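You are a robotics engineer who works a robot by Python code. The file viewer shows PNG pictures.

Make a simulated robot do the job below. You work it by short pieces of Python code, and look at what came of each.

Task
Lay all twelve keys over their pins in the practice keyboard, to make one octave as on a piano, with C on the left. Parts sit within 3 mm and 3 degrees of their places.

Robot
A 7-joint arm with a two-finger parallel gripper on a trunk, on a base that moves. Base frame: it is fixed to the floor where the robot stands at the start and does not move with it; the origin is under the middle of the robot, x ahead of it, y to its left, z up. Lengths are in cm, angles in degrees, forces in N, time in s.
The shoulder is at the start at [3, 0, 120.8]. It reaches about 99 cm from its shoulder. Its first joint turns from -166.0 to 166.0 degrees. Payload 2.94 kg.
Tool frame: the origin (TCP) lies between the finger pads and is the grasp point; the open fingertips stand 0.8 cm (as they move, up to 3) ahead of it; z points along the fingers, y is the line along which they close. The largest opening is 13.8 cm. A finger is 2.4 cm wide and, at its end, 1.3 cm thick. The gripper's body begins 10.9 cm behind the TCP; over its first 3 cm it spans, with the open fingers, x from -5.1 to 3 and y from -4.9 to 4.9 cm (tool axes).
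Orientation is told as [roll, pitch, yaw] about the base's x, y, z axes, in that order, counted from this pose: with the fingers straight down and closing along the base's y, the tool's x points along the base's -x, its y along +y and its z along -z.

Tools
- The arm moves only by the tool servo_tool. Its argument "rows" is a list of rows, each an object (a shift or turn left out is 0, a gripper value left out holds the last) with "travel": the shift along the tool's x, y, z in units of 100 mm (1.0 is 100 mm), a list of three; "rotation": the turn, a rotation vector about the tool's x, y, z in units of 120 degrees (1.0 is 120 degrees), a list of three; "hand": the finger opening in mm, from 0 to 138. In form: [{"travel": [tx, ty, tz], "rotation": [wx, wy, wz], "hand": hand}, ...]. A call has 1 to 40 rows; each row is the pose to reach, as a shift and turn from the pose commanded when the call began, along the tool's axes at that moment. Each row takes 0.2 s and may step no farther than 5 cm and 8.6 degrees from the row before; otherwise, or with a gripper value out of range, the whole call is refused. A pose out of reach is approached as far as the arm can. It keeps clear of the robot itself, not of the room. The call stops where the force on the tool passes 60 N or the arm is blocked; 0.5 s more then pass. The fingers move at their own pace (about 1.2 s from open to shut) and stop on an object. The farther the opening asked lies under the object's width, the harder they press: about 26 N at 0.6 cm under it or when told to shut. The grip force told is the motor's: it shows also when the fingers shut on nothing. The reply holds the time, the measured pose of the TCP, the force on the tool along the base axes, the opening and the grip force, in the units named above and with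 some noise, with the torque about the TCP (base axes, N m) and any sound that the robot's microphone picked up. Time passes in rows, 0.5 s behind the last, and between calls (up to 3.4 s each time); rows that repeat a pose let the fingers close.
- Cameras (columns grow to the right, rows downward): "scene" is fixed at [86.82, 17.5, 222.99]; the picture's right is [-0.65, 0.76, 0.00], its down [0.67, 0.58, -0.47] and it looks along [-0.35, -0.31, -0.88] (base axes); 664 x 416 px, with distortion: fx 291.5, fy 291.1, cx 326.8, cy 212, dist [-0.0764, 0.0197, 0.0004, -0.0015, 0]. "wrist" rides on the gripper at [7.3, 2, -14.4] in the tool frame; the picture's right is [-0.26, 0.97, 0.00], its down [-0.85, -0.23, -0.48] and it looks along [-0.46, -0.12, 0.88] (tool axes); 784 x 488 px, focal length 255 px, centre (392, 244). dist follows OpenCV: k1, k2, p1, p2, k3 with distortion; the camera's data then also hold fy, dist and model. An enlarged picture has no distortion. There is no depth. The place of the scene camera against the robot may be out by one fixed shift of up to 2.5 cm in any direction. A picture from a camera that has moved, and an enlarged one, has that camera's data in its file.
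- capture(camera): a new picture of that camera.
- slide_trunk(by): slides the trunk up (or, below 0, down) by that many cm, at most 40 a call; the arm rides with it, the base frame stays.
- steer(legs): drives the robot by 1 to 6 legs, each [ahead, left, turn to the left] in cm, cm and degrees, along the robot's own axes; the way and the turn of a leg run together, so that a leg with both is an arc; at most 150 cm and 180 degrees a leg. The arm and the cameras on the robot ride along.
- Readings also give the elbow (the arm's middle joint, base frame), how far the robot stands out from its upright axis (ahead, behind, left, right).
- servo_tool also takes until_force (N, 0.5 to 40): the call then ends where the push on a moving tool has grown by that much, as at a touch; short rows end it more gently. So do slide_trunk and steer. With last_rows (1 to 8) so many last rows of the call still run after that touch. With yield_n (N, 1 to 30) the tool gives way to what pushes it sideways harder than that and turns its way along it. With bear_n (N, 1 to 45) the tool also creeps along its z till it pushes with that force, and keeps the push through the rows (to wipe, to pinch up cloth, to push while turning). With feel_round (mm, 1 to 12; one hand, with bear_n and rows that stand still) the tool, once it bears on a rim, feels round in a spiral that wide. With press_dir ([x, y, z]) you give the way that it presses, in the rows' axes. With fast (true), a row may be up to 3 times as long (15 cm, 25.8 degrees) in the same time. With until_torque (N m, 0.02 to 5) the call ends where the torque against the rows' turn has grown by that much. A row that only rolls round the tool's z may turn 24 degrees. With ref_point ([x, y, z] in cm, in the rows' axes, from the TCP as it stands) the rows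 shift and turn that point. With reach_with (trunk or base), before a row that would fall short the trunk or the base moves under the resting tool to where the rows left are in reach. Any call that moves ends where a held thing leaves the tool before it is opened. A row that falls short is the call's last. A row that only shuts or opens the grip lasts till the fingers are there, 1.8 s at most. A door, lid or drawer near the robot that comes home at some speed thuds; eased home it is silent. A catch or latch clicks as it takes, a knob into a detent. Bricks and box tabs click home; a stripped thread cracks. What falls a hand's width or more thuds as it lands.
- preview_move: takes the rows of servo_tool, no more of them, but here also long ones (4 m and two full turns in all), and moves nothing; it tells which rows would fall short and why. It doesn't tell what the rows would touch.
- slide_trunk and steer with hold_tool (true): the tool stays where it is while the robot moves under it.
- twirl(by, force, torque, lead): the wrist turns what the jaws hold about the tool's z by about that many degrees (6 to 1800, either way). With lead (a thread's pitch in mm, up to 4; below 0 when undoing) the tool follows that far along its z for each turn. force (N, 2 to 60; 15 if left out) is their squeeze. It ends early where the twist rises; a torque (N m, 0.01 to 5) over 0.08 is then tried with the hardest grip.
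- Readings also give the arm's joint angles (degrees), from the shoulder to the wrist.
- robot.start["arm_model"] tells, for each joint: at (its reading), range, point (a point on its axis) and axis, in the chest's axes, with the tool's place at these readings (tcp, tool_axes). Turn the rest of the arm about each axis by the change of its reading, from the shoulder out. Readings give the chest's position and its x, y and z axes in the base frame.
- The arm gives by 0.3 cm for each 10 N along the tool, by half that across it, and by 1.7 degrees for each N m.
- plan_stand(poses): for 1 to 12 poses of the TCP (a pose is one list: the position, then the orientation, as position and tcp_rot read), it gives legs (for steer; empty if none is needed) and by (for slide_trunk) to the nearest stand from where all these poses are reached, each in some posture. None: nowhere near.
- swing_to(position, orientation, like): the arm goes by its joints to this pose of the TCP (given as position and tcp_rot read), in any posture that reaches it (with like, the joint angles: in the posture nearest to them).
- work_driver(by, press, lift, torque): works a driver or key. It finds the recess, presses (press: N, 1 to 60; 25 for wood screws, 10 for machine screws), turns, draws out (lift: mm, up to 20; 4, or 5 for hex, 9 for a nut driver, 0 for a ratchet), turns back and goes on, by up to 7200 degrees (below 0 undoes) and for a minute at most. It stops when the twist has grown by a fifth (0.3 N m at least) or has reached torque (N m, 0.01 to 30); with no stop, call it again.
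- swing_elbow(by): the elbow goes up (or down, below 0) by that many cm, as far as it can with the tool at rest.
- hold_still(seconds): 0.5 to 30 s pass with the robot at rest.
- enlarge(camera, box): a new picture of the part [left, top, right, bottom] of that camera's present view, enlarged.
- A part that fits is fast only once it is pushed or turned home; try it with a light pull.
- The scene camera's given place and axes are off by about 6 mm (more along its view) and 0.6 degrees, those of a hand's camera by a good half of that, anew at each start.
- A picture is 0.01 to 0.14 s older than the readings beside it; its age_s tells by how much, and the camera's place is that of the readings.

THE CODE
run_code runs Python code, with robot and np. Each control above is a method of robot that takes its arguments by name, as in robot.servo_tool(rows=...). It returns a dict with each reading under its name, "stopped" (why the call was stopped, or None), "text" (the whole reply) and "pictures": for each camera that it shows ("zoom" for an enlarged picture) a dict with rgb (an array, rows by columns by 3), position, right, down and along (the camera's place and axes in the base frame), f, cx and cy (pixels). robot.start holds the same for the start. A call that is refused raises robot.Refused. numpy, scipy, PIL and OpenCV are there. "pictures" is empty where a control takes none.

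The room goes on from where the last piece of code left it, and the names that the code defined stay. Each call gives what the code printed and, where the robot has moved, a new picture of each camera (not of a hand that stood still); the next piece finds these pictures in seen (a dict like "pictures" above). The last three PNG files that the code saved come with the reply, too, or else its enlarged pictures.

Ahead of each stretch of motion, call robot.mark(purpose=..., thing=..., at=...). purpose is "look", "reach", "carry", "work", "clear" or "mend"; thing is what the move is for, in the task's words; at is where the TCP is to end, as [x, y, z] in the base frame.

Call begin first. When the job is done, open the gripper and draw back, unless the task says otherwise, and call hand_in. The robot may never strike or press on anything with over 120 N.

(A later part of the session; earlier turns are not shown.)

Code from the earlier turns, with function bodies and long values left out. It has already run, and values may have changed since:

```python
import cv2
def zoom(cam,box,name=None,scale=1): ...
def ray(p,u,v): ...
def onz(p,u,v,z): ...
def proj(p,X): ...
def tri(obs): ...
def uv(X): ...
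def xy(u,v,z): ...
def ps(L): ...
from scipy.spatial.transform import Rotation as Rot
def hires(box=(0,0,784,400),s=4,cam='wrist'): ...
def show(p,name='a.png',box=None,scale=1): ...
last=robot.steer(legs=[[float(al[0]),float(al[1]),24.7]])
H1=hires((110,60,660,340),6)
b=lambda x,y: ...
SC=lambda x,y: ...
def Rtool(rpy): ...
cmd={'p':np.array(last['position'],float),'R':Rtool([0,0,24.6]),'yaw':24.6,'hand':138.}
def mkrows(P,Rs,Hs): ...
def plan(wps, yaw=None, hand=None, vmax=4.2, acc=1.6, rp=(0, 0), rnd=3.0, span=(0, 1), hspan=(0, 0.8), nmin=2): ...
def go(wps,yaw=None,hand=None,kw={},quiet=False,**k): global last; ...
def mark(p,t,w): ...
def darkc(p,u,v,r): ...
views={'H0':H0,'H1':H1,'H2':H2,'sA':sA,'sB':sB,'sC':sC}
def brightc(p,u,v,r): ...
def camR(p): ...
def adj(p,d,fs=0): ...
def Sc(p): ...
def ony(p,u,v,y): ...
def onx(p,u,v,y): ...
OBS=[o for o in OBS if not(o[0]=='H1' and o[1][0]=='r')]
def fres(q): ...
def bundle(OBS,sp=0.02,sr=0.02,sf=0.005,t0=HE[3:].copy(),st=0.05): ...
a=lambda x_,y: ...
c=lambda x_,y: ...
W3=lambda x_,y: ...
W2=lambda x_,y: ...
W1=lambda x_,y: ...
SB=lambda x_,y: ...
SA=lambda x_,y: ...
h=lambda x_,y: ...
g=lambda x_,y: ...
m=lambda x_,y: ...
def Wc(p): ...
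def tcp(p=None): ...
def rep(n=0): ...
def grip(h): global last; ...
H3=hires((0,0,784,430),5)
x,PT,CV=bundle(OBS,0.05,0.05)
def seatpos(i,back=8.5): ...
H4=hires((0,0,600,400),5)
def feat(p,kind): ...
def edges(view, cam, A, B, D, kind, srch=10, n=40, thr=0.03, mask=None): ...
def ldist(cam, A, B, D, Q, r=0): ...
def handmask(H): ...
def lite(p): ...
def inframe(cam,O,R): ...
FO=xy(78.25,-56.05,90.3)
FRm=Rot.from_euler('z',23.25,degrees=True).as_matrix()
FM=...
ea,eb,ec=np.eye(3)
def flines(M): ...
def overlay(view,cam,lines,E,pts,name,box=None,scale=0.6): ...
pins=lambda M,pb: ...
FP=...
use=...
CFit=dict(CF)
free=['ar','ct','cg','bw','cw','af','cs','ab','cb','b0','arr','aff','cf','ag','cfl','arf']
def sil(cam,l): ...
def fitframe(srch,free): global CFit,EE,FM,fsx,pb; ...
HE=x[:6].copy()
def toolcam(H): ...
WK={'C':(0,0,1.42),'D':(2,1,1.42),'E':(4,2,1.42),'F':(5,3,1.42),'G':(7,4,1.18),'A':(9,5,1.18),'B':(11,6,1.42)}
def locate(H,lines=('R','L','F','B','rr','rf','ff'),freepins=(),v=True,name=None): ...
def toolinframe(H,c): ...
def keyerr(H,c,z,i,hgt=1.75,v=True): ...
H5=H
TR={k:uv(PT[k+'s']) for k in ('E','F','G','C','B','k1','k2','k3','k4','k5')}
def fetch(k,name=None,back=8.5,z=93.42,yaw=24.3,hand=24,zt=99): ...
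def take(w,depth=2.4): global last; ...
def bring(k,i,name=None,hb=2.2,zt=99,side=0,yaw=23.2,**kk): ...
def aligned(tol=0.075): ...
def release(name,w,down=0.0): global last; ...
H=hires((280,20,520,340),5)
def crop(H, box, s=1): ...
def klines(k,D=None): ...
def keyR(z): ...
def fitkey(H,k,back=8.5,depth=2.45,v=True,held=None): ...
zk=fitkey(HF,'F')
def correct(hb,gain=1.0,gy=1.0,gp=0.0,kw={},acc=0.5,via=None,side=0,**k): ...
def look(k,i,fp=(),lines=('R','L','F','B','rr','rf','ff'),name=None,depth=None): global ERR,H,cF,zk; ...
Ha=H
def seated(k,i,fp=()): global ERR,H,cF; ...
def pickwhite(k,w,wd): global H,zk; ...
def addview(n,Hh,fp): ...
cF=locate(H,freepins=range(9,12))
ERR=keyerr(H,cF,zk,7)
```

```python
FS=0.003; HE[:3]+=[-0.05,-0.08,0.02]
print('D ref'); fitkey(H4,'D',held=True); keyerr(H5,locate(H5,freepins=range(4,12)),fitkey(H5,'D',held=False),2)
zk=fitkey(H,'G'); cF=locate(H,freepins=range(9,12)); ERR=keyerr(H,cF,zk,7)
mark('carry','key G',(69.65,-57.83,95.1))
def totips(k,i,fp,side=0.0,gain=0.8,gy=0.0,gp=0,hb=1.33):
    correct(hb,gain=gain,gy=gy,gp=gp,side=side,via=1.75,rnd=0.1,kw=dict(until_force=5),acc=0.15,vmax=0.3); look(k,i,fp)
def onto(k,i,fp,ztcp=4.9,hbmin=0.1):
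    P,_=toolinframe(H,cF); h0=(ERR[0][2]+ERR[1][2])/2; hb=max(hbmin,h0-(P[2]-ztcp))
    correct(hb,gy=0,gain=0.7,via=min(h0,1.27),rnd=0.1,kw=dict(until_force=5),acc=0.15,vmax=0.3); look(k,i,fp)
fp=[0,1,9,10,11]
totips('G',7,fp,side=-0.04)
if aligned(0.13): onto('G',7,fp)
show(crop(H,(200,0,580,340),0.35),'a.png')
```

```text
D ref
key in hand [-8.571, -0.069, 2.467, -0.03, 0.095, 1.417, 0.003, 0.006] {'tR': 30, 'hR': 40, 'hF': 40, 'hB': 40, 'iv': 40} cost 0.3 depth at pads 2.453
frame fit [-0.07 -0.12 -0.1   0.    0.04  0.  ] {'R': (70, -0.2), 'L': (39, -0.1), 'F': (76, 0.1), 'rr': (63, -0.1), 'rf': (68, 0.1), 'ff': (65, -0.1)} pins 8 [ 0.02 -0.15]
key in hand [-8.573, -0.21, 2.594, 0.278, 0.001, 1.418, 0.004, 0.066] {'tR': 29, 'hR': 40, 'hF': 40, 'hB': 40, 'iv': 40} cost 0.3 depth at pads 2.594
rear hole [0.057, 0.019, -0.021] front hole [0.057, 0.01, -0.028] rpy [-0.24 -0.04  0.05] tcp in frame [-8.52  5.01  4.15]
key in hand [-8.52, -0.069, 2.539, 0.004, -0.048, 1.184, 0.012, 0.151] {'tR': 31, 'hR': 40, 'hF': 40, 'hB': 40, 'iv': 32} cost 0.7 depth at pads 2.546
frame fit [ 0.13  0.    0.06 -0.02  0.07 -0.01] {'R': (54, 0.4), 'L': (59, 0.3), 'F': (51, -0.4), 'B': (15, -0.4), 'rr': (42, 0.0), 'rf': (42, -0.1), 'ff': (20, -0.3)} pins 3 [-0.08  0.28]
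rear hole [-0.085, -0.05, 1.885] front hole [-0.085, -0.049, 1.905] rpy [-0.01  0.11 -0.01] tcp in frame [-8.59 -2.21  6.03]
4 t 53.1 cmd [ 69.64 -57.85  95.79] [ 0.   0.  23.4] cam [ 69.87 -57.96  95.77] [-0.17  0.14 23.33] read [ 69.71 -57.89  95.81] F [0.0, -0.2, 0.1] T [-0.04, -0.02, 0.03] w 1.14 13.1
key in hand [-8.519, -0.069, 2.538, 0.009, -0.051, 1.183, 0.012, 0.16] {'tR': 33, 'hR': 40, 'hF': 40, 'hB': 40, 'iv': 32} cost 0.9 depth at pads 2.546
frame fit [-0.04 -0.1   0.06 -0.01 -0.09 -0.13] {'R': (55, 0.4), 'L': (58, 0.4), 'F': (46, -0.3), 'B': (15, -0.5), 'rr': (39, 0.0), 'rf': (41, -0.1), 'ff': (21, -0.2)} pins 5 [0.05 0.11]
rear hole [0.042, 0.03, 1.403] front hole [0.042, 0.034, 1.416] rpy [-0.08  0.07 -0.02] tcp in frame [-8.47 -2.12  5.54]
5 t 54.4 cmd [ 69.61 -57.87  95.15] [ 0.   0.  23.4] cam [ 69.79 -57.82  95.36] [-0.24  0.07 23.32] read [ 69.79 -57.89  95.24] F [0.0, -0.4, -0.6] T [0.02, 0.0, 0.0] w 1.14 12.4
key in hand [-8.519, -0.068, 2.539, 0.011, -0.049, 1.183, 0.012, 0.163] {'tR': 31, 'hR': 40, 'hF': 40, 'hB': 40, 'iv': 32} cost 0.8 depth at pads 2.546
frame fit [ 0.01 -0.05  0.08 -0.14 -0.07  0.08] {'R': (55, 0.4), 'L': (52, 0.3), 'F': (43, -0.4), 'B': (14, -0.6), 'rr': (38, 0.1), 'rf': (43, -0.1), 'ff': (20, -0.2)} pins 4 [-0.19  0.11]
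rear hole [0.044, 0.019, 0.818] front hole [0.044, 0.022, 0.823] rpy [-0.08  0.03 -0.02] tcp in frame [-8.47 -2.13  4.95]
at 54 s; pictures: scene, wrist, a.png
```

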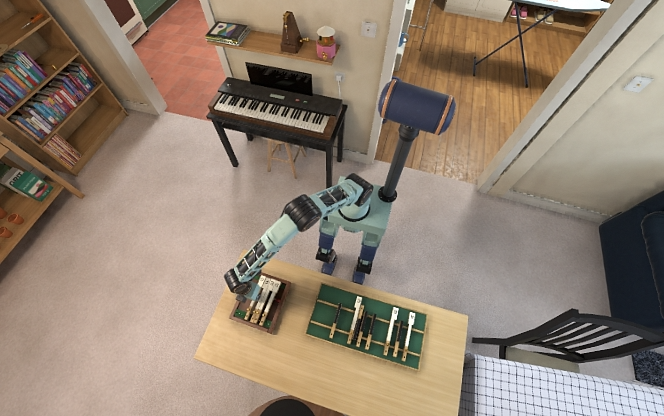

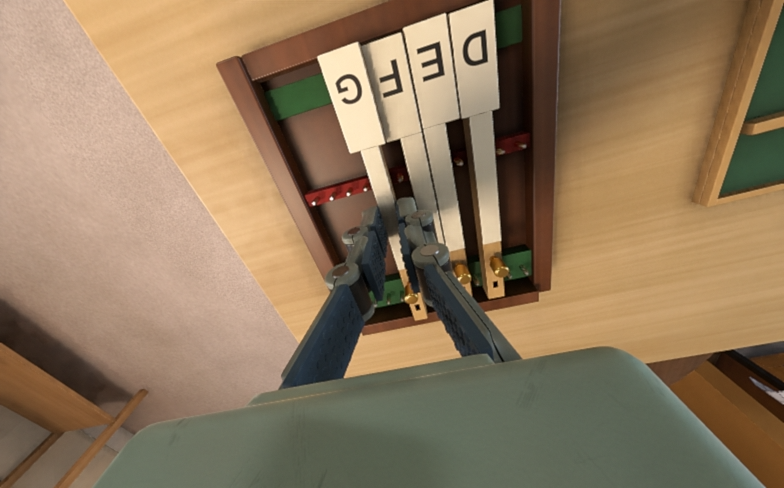

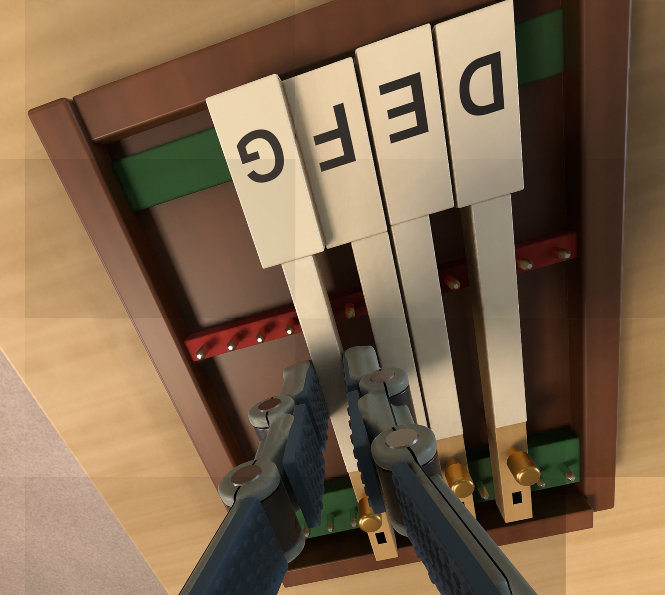

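```python
release('key G',18); seated('G',7,fp)
def isdown(): return max(abs(ERR[0][2]),abs(ERR[1][2]))<0.15
assert isdown()
def take(w,depth=2.45):
    global last
    d=np.array([0,zk[1]+0.069+np.radians(zk[3])*zk[0],(zk[:3]+keyR(zk)@[zk[0],0,0])[2]-depth]); p=cmd['p']+cmd['R']@d
    if abs(d[1])<0.1 and abs(d[2])<0.08: return grip(w)
    rows=mkrows([p,p],[cmd['R']]*2,[None,w]); last=robot.servo_tool(rows=rows); cmd.update(p=p,hand=w)
    if last['stopped']: print('STOPPED',last['stopped'])
    rep(2)
def pickwhite(k,w,wd,z=93.55):
    global H,zk
    fetch(k,z=z,back=8.65,yaw=24.5)
    H=hires((280,20,520,340),5); zk=fitkey(H,k,depth=2.48)
    assert abs(zk[1]+0.07)<0.35 and 2.15<zk[2]<2.85
    take(w,depth=2.45)
    H=hires((280,20,520,340),5); zk=fitkey(H,k,depth=2.48)
    assert abs(last['width']-wd)<0.1
pickwhite('A',0,1.12)
bring('A',9,hb=2.0,yaw=23.4,side=-0.12)
fp=[0,1,3,11]
look('A',9,fp); show(crop(H,(220,0,640,340),0.35),'a.png')
```

```text
1 t 55.0 cmd [ 69.61 -57.87  95.15] [ 0.   0.  23.4] cam [ 69.79 -57.82  95.36] [-0.23  0.06 23.31] read [ 69.79 -57.89  95.23] F [-0.6, 0.0, -0.2] T [0.0, 0.03, 0.03] w 1.78 0.1
key in hand [-8.537, -0.058, 3.391, 0.062, -0.112, 1.184, 0.009, 0.045] {'tR': 30, 'hR': 40, 'hF': 40, 'hB': 40, 'iv': 40} cost 0.5 depth at pads 3.407
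rear hole [0.065, 0.021, -0.04] front hole [0.065, 0.016, -0.05] rpy [-0.19 -0.05  0.02] tcp in frame [-8.47 -2.13  4.94]
21 t 59.6 cmd [66.08 10.09 93.55] [ 0.   0.  24.5] cam [66.06 10.02 93.59] [-0.01  0.07 24.23] read [66.16 10.   93.58] F [0.9, 0.4, 0.1] T [-0.03, 0.0, -0.01] w 2.38 0.0
key in hand [-8.627, 0.005, 2.542, 0.087, -0.047, 1.188, 0.011, 0.069] {'tR': 40, 'hR': 40, 'hF': 40, 'hB': 40, 'iv': 40} cost 0.5 depth at pads 2.549
2 t 60.4 cmd [66.08 10.15 93.45] [ 0.   0.  24.5] cam [66.16 10.13 93.49] [ 0.01  0.04 24.68] read [66.04 10.14 93.5 ] F [-0.9, -0.1, 0.3] T [0.01, 0.0, 0.0] w 1.11 26.1
key in hand [-8.579, -0.055, 2.41, 0.034, -0.059, 1.187, 0.011, -0.088] {'tR': 30, 'hR': 40, 'hF': 40, 'hB': 40, 'iv': 38} cost 0.7 depth at pads 2.419
22 t 65.3 cmd [ 69.41 -60.41  96.29] [ 0.   0.  23.4] cam [ 69.58 -60.5   96.42] [-0.14 -0.38 23.12] read [ 69.31 -60.39  96.57] F [0.6, -0.4, -0.2] T [0.01, -0.01, -0.01] w 1.11 25.8
key in hand [-8.577, -0.058, 2.412, 0.025, -0.052, 1.187, 0.013, -0.097] {'tR': 30, 'hR': 40, 'hF': 40, 'hB': 40, 'iv': 38} cost 0.8 depth at pads 2.42
frame fit [ 0.02 -0.1  -0.06 -0.01 -0.12 -0.14] {'R': (44, 0.2), 'L': (52, 0.1), 'F': (40, -0.2), 'B': (27, -0.2), 'rr': (29, 0.0), 'rf': (33, 0.1), 'ff': (7, -0.5)} pins 4 [-0.1   0.21]
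rear hole [-0.135, 0.063, 2.236] front hole [-0.135, 0.082, 2.165] rpy [-0.34 -0.38 -0.1 ] tcp in frame [-8.74 -4.65  6.18]
at 65 s; pictures: scene, wrist, a.png
```

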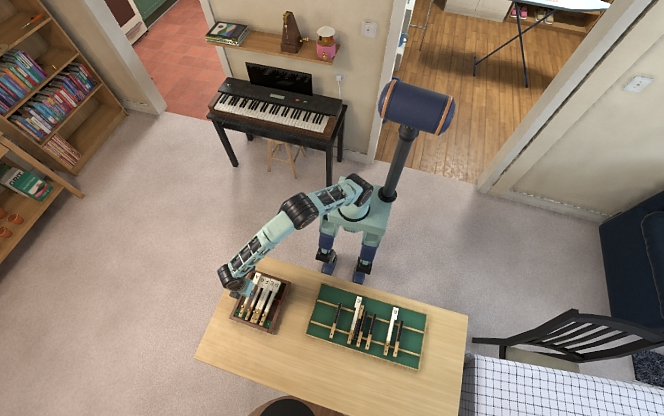

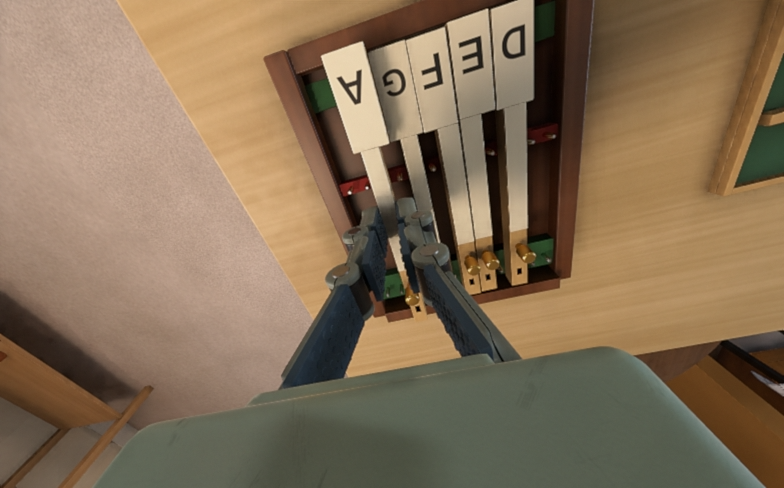

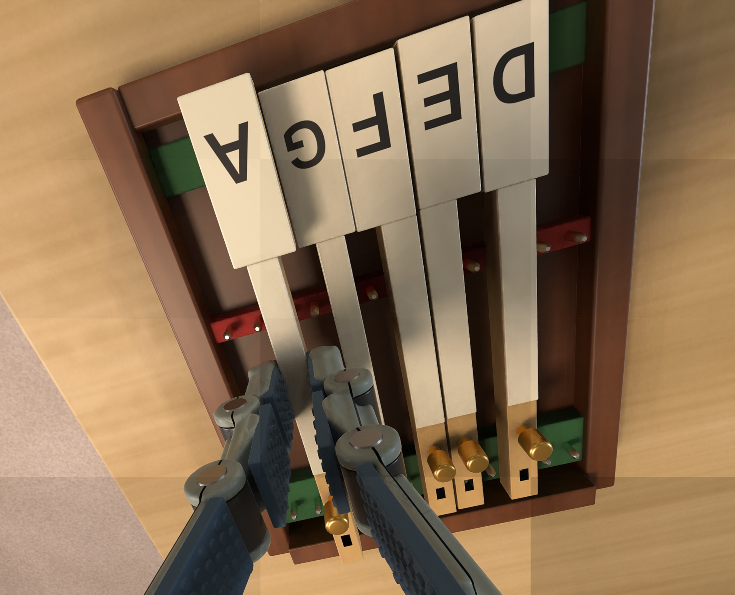

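```python
totips('A',9,fp,side=-0.05)
if aligned(0.125):
    onto('A',9,fp,ztcp=4.8)
    if aligned(0.09) and max(ERR[0][2],ERR[1][2])<0.92:
        release('key A',17); seated('A',9,fp)
show(crop(H,(220,0,640,340),0.35),'a.png')
```

```text
5 t 66.6 cmd [ 69.51 -60.51  95.42] [ 0.   0.  23.4] cam [ 69.62 -60.36  95.51] [-0.11 -0.21 23.12] read [ 69.61 -60.5   95.48] F [0.7, -0.4, 0.1] T [0.04, -0.02, 0.02] w 1.11 26.3
key in hand [-8.578, -0.059, 2.413, 0.022, -0.037, 1.187, 0.014, -0.078] {'tR': 30, 'hR': 40, 'hF': 40, 'hB': 40, 'iv': 38} cost 0.7 depth at pads 2.418
frame fit [-0.18 -0.14 -0.08 -0.16 -0.06 -0.01] {'R': (44, 0.1), 'L': (48, 0.3), 'F': (33, 0.0), 'B': (27, -0.3), 'rr': (27, -0.1), 'rf': (32, 0.0), 'ff': (7, -0.6)} pins 3 [ 0.05 -0.31]
rear hole [0.02, -0.008, 1.265] front hole [0.02, 0.012, 1.196] rpy [-0.39 -0.37 -0.11] tcp in frame [-8.58 -4.72  5.21]
4 t 67.9 cmd [ 69.5  -60.51  95.01] [ 0.   0.  23.4] cam [ 69.43 -60.46  95.01] [-0.19 -0.37 23.14] read [ 69.56 -60.36  95.03] F [-0.1, 0.7, -1.1] T [-0.01, -0.07, -0.02] w 1.11 26.0
key in hand [-8.578, -0.059, 2.414, 0.017, -0.017, 1.186, 0.013, -0.065] {'tR': 30, 'hR': 40, 'hF': 40, 'hB': 40, 'iv': 38} cost 0.7 depth at pads 2.417
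frame fit [-0.06 -0.1  -0.01 -0.03  0.01  0.01] {'R': (44, 0.2), 'L': (48, 0.2), 'F': (32, -0.1), 'B': (27, -0.3), 'rr': (24, 0.0), 'rf': (33, 0.0), 'ff': (8, -0.6)} pins 3 [-0.19 -0.32]
rear hole [-0.086, 0.014, 0.779] front hole [-0.086, 0.038, 0.699] rpy [-0.36 -0.43 -0.13] tcp in frame [-8.69 -4.7   4.72]
1 t 68.6 cmd [ 69.5  -60.51  95.01] [ 0.   0.  23.4] cam [ 69.53 -60.28  94.99] [ 0.11  0.06 23.25] read [ 69.62 -60.35  95.07] F [0.0, -0.3, 0.2] T [-0.01, -0.01, 0.02] w 1.62 0.1
key in hand [-8.575, -0.132, 3.194, -0.142, -0.08, 1.186, 0.013, 0.112] {'tR': 29, 'hR': 40, 'hF': 40, 'hB': 40, 'iv': 40} cost 0.9 depth at pads 3.206
rear hole [-0.057, -0.006, -0.004] front hole [-0.057, 0.041, -0.027] rpy [-0.02 -0.12 -0.25] tcp in frame [-8.64 -4.66  4.77]
at 69 s; pictures: scene, wrist, a.png
```

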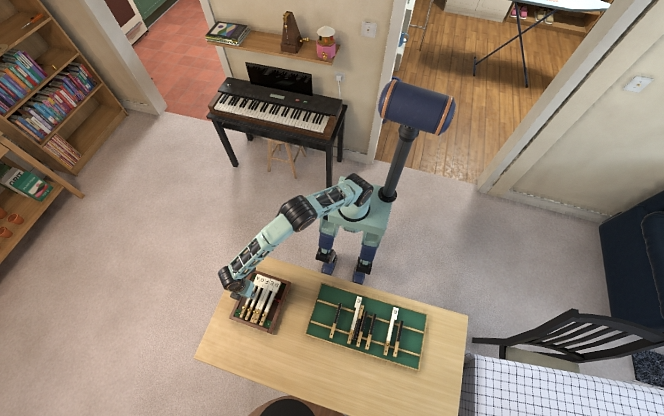

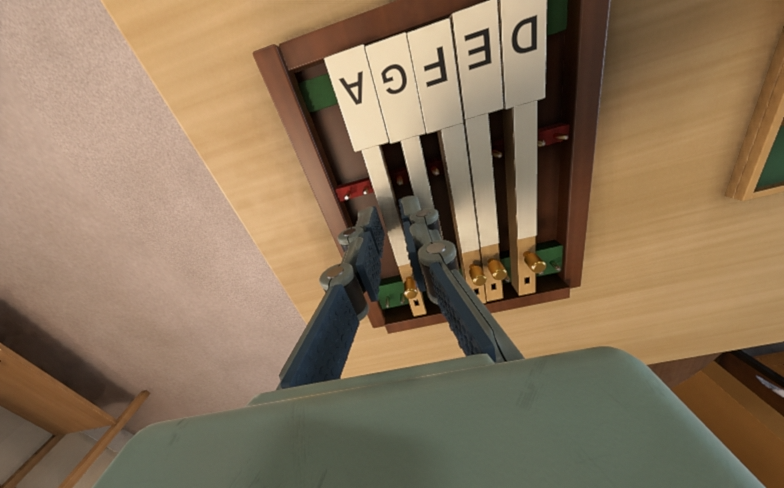

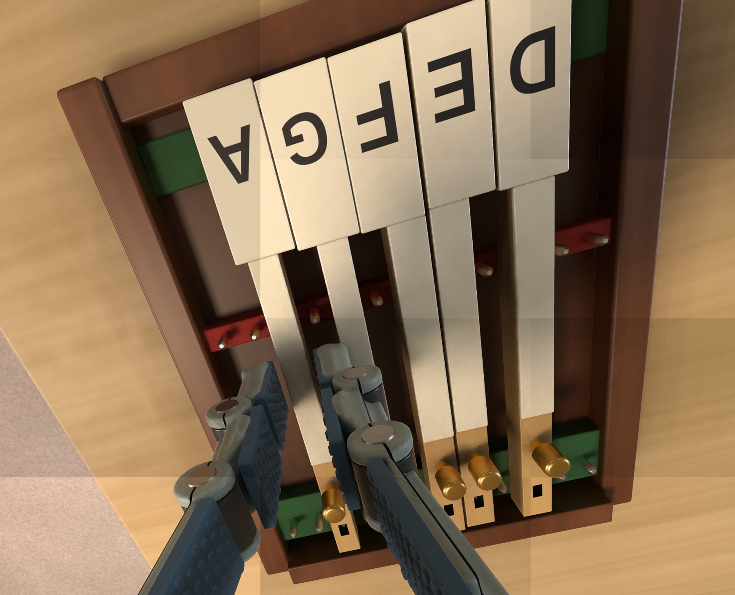

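```python
BIAS=np.array([-0.07,0.2,0.])
pickwhite('B',0,1.34,z=93.52)
HB=hires((0,0,784,400),4)
bring('B',11,hb=2.0,yaw=23.45,side=-0.06)
fp=[1,3,6]
look('B',11,fp); show(crop(H,(260,0,680,340),0.35),'a.png')
```

```text
20 t 73.1 cmd [66.02  2.25 93.52] [ 0.   0.  24.5] cam [66.01  2.25 93.59] [-0.1   0.13 24.58] read [66.07  2.1  93.57] F [0.5, 0.9, -0.2] T [-0.03, -0.04, -0.04] w 2.37 0.0
key in hand [-8.637, -0.008, 2.543, -0.219, -0.11, 1.421, 0.011, 0.09] {'tR': 40, 'hR': 40, 'hF': 40, 'hB': 40, 'iv': 40} cost 0.7 depth at pads 2.56
2 t 74.0 cmd [66.02  2.34 93.41] [ 0.   0.  24.5] cam [65.9   2.38 93.5 ] [-0.11  0.22 24.6 ] read [66.05  2.28 93.48] F [0.2, 0.9, -0.3] T [-0.03, 0.02, -0.02] w 1.37 25.7
key in hand [-8.572, -0.045, 2.384, 0.094, -0.164, 1.424, 0.01, -0.036] {'tR': 29, 'hR': 40, 'hF': 40, 'hB': 40, 'iv': 40} cost 0.5 depth at pads 2.409
20 t 78.4 cmd [ 69.43 -63.15  96.27] [ 0.    0.   23.45] cam [ 69.59 -63.2   96.25] [-0.24 -0.13 23.54] read [ 69.64 -63.18  96.31] F [-0.4, -0.3, -0.1] T [0.0, 0.03, 0.02] w 1.37 26.1
key in hand [-8.571, -0.05, 2.387, 0.063, -0.142, 1.423, 0.011, -0.048] {'tR': 30, 'hR': 40, 'hF': 40, 'hB': 40, 'iv': 40} cost 0.4 depth at pads 2.408
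frame fit [-0.   -0.09 -0.06 -0.02 -0.03 -0.02] {'R': (39, -0.1), 'L': (49, 0.2), 'F': (23, 0.1), 'B': (41, -0.1), 'rr': (23, -0.3), 'rf': (21, 0.1)} pins 3 [0.52 0.15]
rear hole [0.059, 0.07, 2.0] front hole [0.059, 0.002, 1.955] rpy [-0.39 -0.24  0.36] tcp in frame [-8.52 -7.41  5.96]
at 78 s; pictures: scene, wrist, a.png
```

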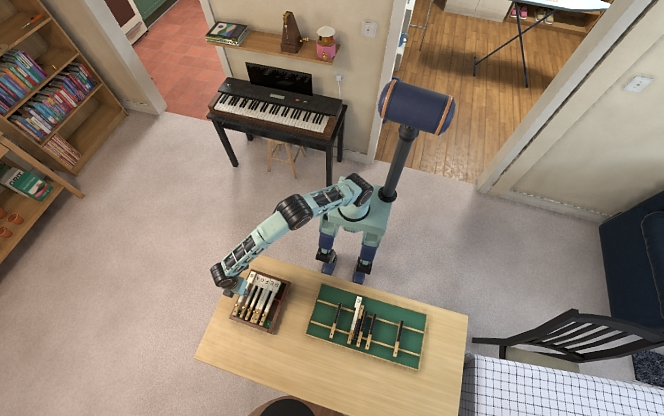

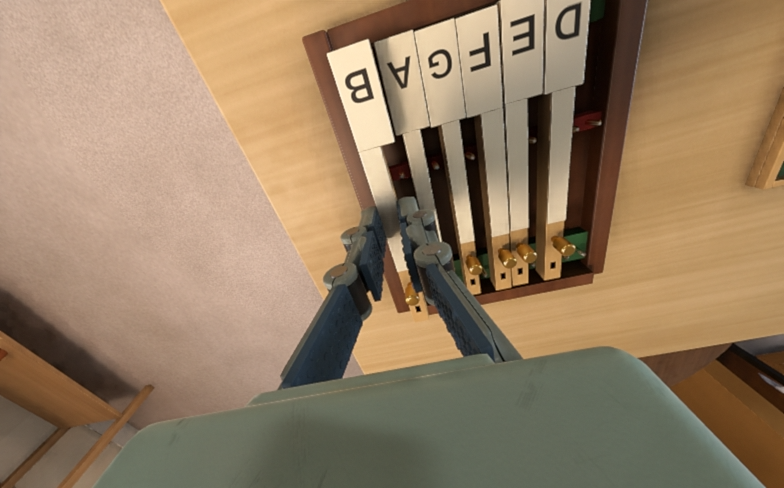

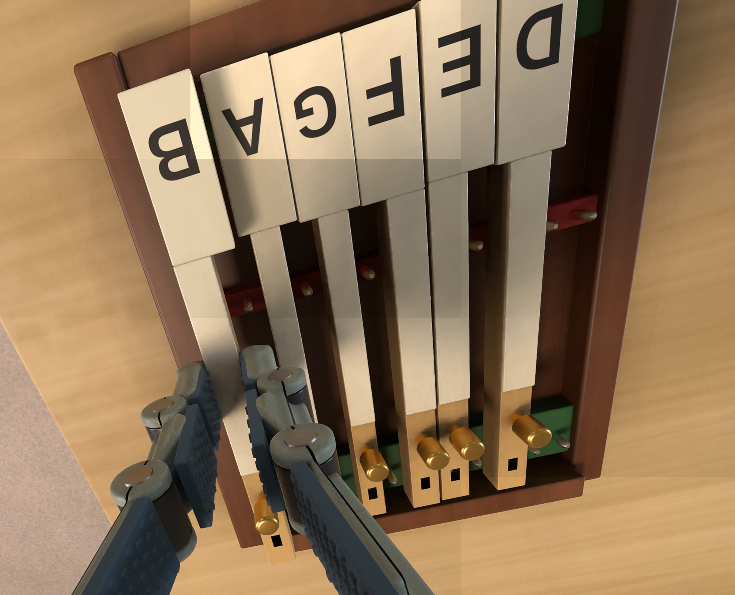

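```python
totips('B',11,fp,side=-0.02,gy=0.25,hb=1.36)
if aligned(0.125):
    onto('B',11,fp,ztcp=4.8)
    if aligned(0.09) and max(ERR[0][2],ERR[1][2])<0.92:
        release('key B',18); seated('B',11,fp)
show(crop(H,(260,0,680,340),0.35),'a.png')
show(crop(HB,(0,60,620,380),0.55),'b.png')
```

```text
5 t 79.6 cmd [ 69.38 -63.19  95.65] [ 0.    0.   23.36] cam [ 69.55 -63.25  95.72] [-0.26 -0.1  23.54] read [ 69.69 -63.31  95.69] F [0.5, 0.2, -0.9] T [0.04, -0.01, 0.03] w 1.37 25.9
key in hand [-8.571, -0.051, 2.388, 0.055, -0.128, 1.422, 0.011, -0.035] {'tR': 31, 'hR': 40, 'hF': 40, 'hB': 40, 'iv': 40} cost 0.6 depth at pads 2.407
frame fit [-0.03 -0.04 -0.01 -0.12 -0.03 -0.05] {'R': (38, -0.0), 'L': (49, 0.1), 'F': (21, 0.1), 'B': (41, -0.1), 'rr': (20, -0.6), 'rf': (22, 0.1)} pins 3 [0.34 0.55]
rear hole [-0.007, -0.054, 1.5] front hole [-0.007, -0.116, 1.456] rpy [-0.34 -0.24  0.34] tcp in frame [-8.59 -7.53  5.46]
5 t 80.8 cmd [ 69.38 -63.13  95.  ] [ 0.    0.   23.36] cam [ 69.56 -63.08  95.06] [-0.15 -0.1  23.5 ] read [ 69.49 -63.29  95.09] F [-0.1, 0.2, -0.4] T [0.01, -0.03, 0.01] w 1.37 26.2
key in hand [-8.572, -0.052, 2.388, 0.05, -0.121, 1.424, 0.012, -0.03] {'tR': 30, 'hR': 40, 'hF': 40, 'hB': 40, 'iv': 40} cost 0.4 depth at pads 2.406
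frame fit [-0.06 -0.08 -0.05 -0.2  -0.03 -0.06] {'R': (37, 0.0), 'L': (47, 0.1), 'F': (18, 0.0), 'B': (40, -0.2), 'rr': (21, -0.4), 'rf': (22, 0.1)} pins 2 [0.23 0.58]
rear hole [-0.019, 0.027, 0.854] front hole [-0.019, -0.03, 0.806] rpy [-0.28 -0.25  0.31] tcp in frame [-8.6  -7.45  4.81]
1 t 81.6 cmd [ 69.38 -63.13  95.  ] [ 0.    0.   23.36] cam [ 69.54 -63.29  95.03] [ 0.16 -0.07 23.28] read [ 69.48 -63.28  95.08] F [-0.5, 0.7, 0.4] T [-0.01, -0.04, 0.0] w 1.75 0.1
key in hand [-8.584, -0.08, 3.232, 0.041, -0.007, 1.425, 0.011, 0.119] {'tR': 40, 'hR': 40, 'hF': 40, 'hB': 40, 'iv': 40} cost 0.8 depth at pads 3.233
rear hole [-0.021, -0.012, 0.002] front hole [-0.021, -0.007, -0.013] rpy [ 0.04 -0.08 -0.03] tcp in frame [-8.61 -7.43  4.81]
at 82 s; pictures: scene, wrist, a.png, b.png
```

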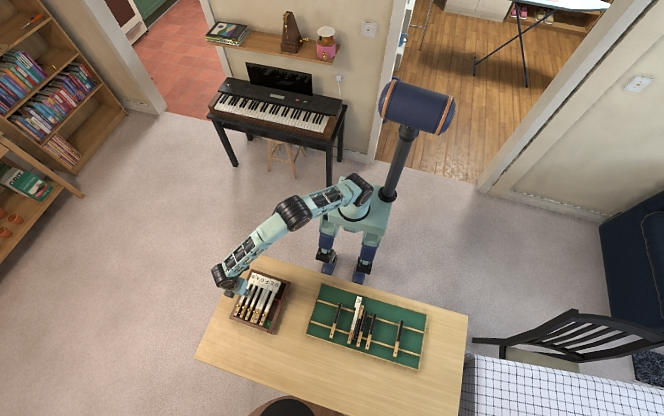

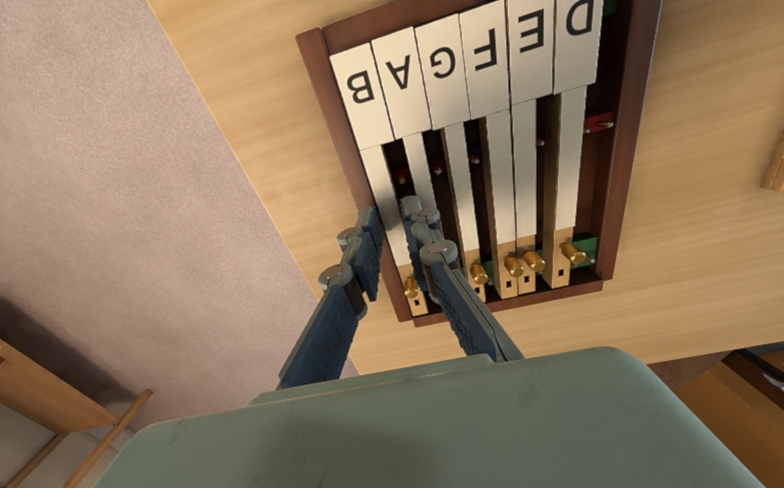

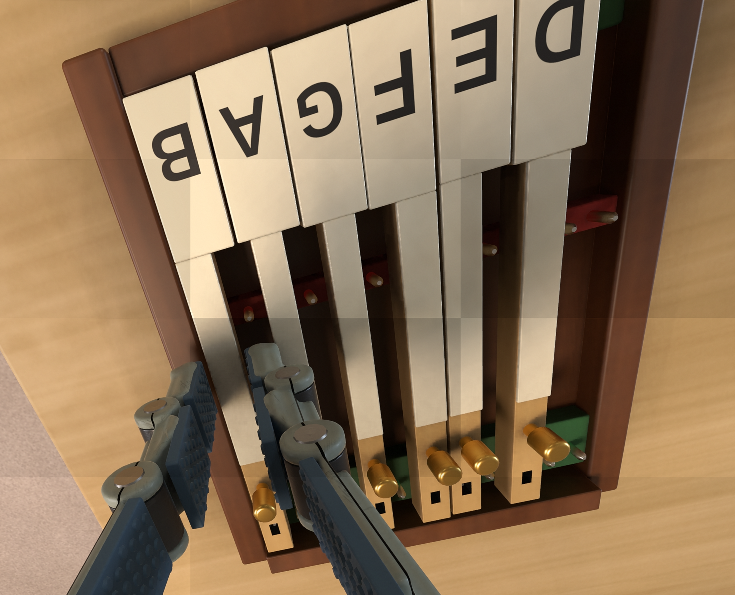

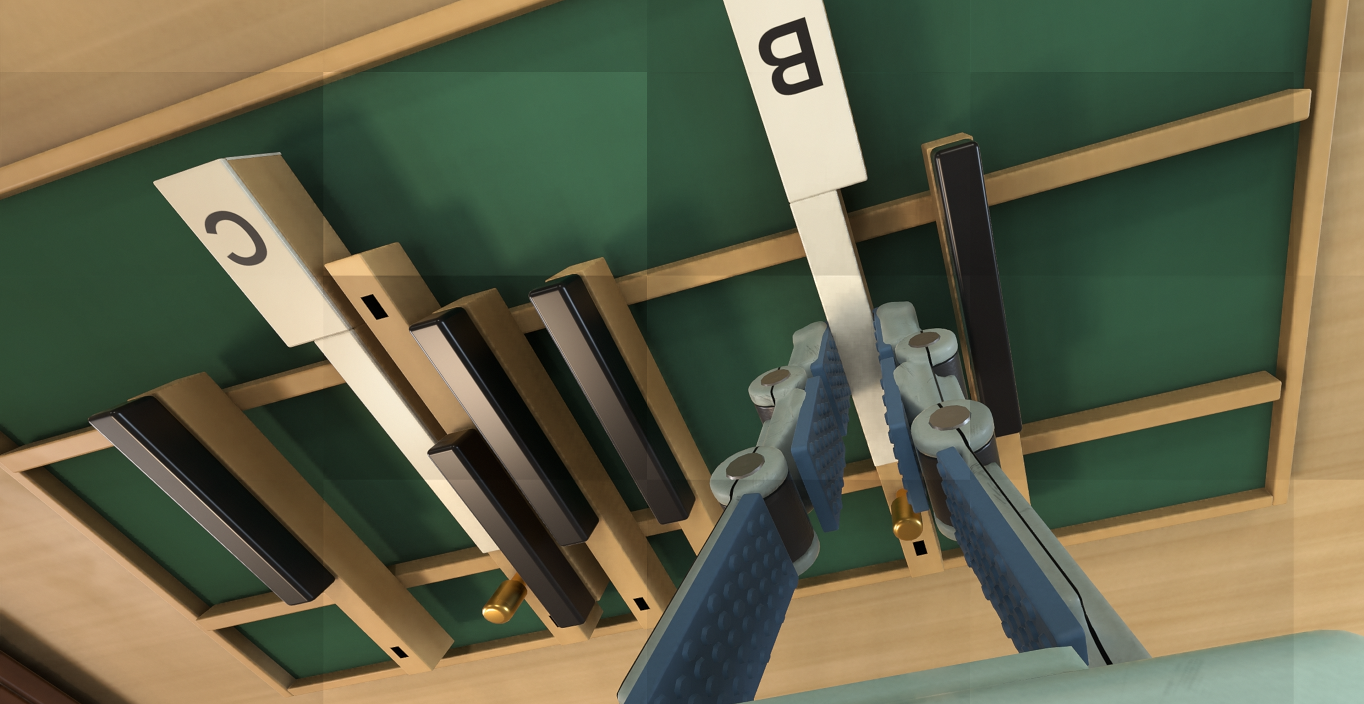

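```python
views['HB']=HB
OBS=[o for o in OBS if o[:2] not in (('H3','r0'),('H3','r1'),('H2','k5s'),('sC','k5s'))]
for k,q in dict(k1=(400,653),k2=(374,306),k3=(641,603)).items():
    r_=darkc(HB,q[0]/0.55,q[1]/0.55+240,35 if k=='k2' else 22); print(k,r_)
    if r_: OBS.append(('HB',k+'s',r_[1],r_[2]))
for k in ('k2','k4'):
    r_=darkc(H3,*proj(CV['H3'],PT[k+'s']),60 if k=='k2' else 32); print(k,r_)
    if r_: OBS.append(('H3',k+'s',r_[1],r_[2]))
xb,PT2,CV2=bundle(OBS,0.08,0.15)
for k in ('C','k1','k2','k3','k4'): print(k,uv(PT2[k+'s']))
def kc(n,k,yaw=24.3): return inframe(CV2[n],PT2[k+'s'],Rot.from_euler('z',yaw,degrees=True).as_matrix())
BD=dict(h=1.25,w=0.98,f=-13.4,r=-4.3,ww=1.27,wf=-13.5,wr=1.45)
def wire(view,c,D=BD):
    im=view['rgb'].copy()
    for (a0,a1,w,c0,c1,col) in ((D['f'],D['r'],D['w'],0,D['h'],(0,255,255)),(D['wf'],D['wr'],D['ww'],-1.585,0,(255,0,255))):
        Pq=np.array([[a_,b_,c_] for a_ in (a0,a1) for b_ in (-w/2,w/2) for c_ in (c0,c1)]); q=proj(c,Pq)
        for i in range(8):
            for j in (1,2,4):
                if not i&j: cv2.line(im,tuple(q[i].astype(int)),tuple(q[i|j].astype(int)),col,1)
    lo=np.maximum(q.min(0)-70,0).astype(int); hi=(q.max(0)+70).astype(int); return im[lo[1]:hi[1],lo[0]:hi[0]]
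def side(ims):
    h=max(i.shape[0] for i in ims); return np.hstack([np.pad(i,((0,h-i.shape[0]),(0,4),(0,0))) for i in ims])
show(side([wire(H3,kc('H3','k1')),wire(H3,kc('H3','k4')),wire(HB,kc('HB','k4'))]),'a.png')
show(side([wire(H3,kc('H3','k3')),wire(H3,kc('H3','k2',204.3)),wire(H1,kc('H1','k2',204.3))]),'b.png',scale=0.9)
```

```text
k1 (np.float64(1.8570815522055615), np.float64(726.3393344142152), np.float64(1426.050307863884), np.int64(328))
k2 (np.float64(1.8263558098479475), np.float64(681.1635843568555), np.float64(798.2015379353696), np.int64(1068))
k3 (np.float64(1.8578611298887135), np.float64(1166.5636096808016), np.float64(1338.0232801531092), np.int64(399))
k2 (np.float64(3.6203751732913614), np.float64(3009.669701441444), np.float64(354.8836043059206), np.int64(3411))
k4 (np.float64(1.3159024486471278), np.float64(3327.159855986957), np.float64(1282.3614968902843), np.int64(1137))
cost 7.243732621695661 rms 0.08214363804963663 wrist [-0.45  0.11  0.27 -0.02  0.07  0.34] scene [ 0.28 -0.39 -0.54  0.66  0.45  0.03] fs [-0.21  0.08]
[[-0.05 -0.02  0.01 -0.03  0.01 -0.02]
 [-0.01 -0.03 -0.01 -0.05 -0.   -0.  ]
 [ 0.06 -0.01  0.13  0.    0.03  0.01]
 [ 0.01  0.03 -0.14  0.06 -0.07 -0.06]
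 [-0.05  0.04  0.03  0.01  0.04  0.09]]
C [ 74.47 -13.41  91.06]
k1 [ 74.43 -21.24  91.05]
k2 [ 60.51 -11.58  91.1 ]
k3 [74.49 -9.49 91.07]
k4 [74.51 -5.58 91.07]
at 82 s; pictures: a.png, b.png
```

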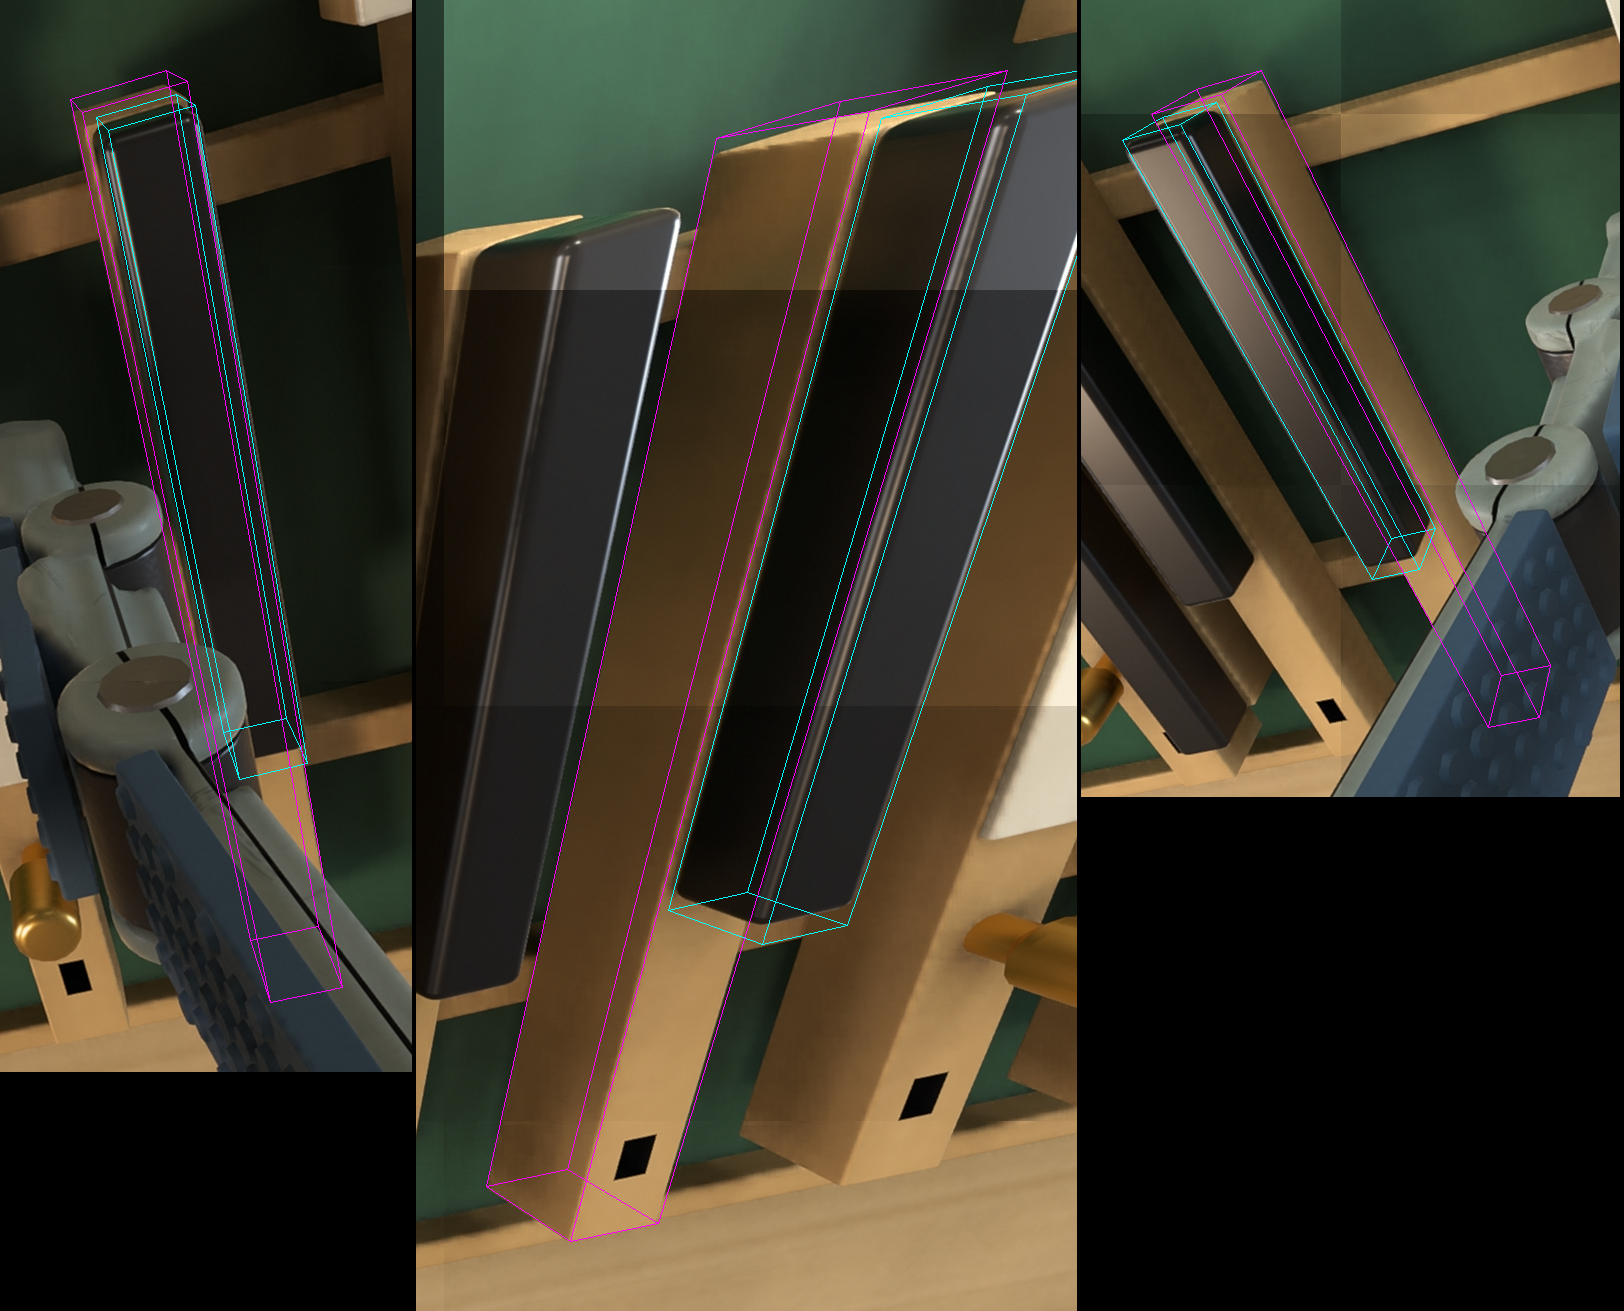

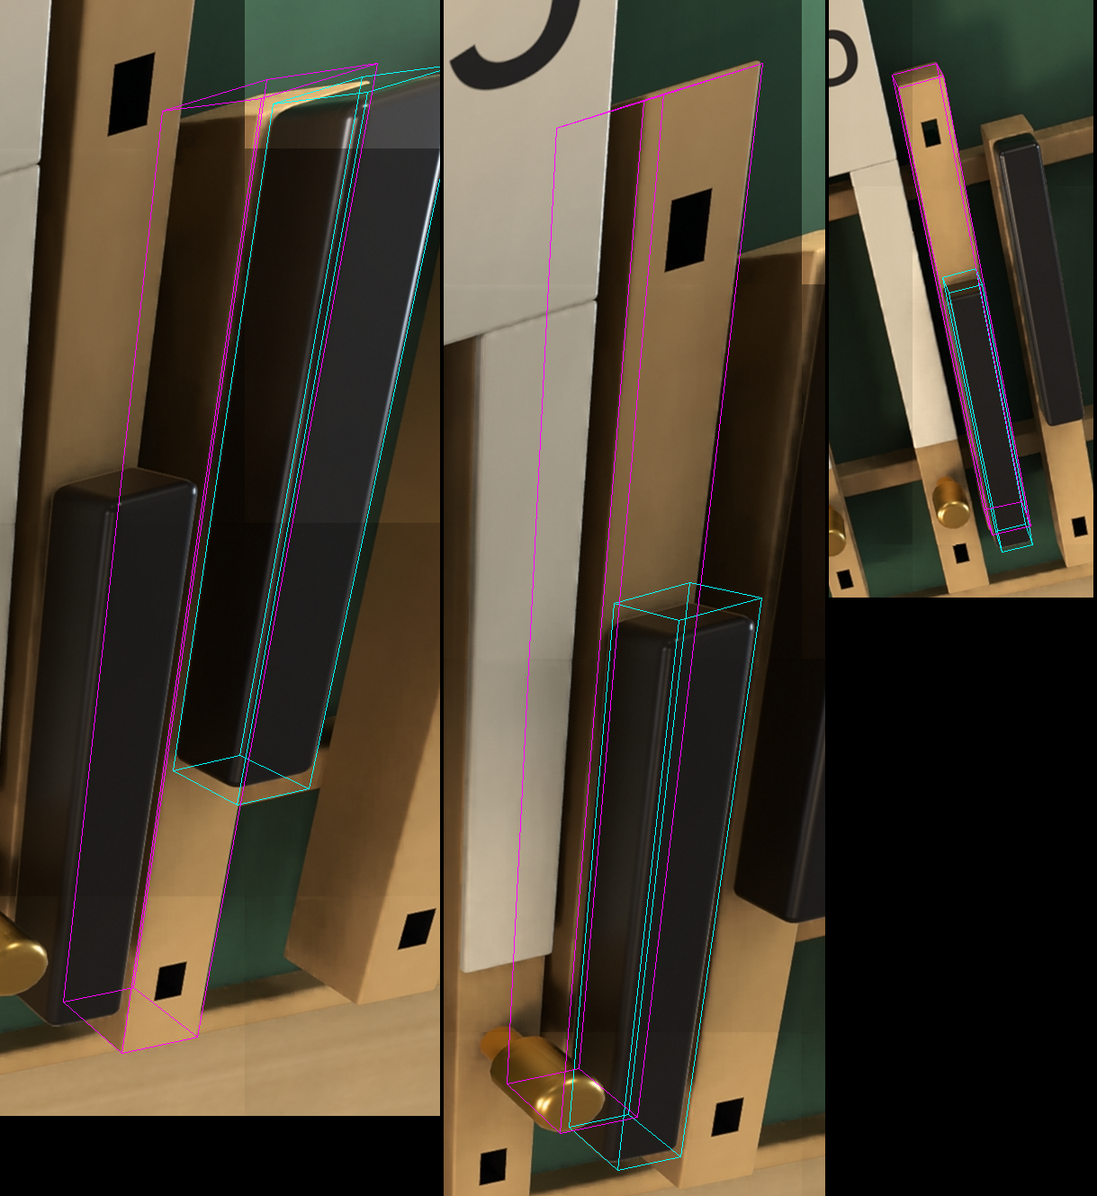

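```python
BD=dict(h=1.2,w=1.05,f=-13.28,r=-4.55,ww=1.27,wf=-13.33,wr=1.45); RB=0.15
def blines(D):
    v=np.array; h=D['h']-RB; w=D['w']/2-RB; ww=D['ww']/2
    return {'wf':(v([D['wf'],-.5,-1.585]),v([D['wf'],.5,-1.585]),ea,'lin',0),
     'br':(v([D['r']-RB,-.33,h]),v([D['r']-RB,.33,h]),ea,'lin',RB),
     'bf':(v([D['f'],-.33,0.05]),v([D['f'],.33,0.05]),-ea,'lin',0),
     'wR':(v([-3,-ww,0]),v([1.2,-ww,0]),eb,'lin',0)}
for n,k,yw in (('H3','k1',24.3),('H2','k1',24.3),('H1','k1',24.3),('H1','k3',24.3),('H1','k4',24.3),('HB','k4',24.3),('H2','k3',24.3),('H0','k4',24.3)):
    c=kc(n,k,yw); out={}
    for nm,l in blines(BD).items():
        Q=edges(views[n],c,*sil(c,l),srch=7,n=20,thr=0.015)
        if len(Q):
            d0=ldist(c,*l[:3],Q,l[4]).mean(); ax=np.abs(l[2]); d1=ldist(c,l[0]+0.1*ax,l[1]+0.1*ax,l[2],Q,l[4]).mean(); out[nm]=round(float(-d0/(d1-d0)*0.1),3)
    print(n,k,out)
for k in ('C','k1','k2','k3','k4'): TR[k]=(TR[k]+uv(PT2[k+'s']))/2
fetch('k3','black key',back=11.2,z=94.62,yaw=24.45,hand=22,zt=99.5)
H=hires((280,60,520,370),5); show(H,'a.png',None,0.7)
```

```text
H3 k1 {'wf': -0.019, 'br': 0.061, 'bf': -0.041}
H2 k1 {'wf': -0.021, 'br': 0.05, 'bf': -0.048}
H1 k1 {'wf': -0.011, 'br': 0.047, 'bf': -0.012, 'wR': -0.004}
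H1 k3 {'wf': -0.012, 'br': 0.046, 'bf': -0.011, 'wR': -0.002}
H1 k4 {'wf': -0.011, 'br': 0.046, 'bf': -0.012, 'wR': -0.005}
HB k4 {'wf': -0.024, 'br': 0.052, 'bf': -0.041, 'wR': 0.009}
H2 k3 {'wf': -0.018, 'br': 0.036, 'bf': -0.042, 'wR': -0.003}
H0 k4 {'wf': -0.003, 'br': 0.049, 'bf': -0.006, 'wR': -0.008}
18 t 85.6 cmd [63.34 -9.45 94.62] [ 0.    0.   24.45] cam [63.46 -9.65 94.61] [-0.23  0.1  24.24] read [63.32 -9.58 94.75] F [-0.1, -0.8, -0.2] T [0.02, -0.02, -0.05] w 2.18 0.0
at 86 s; pictures: scene, wrist, a.png
```

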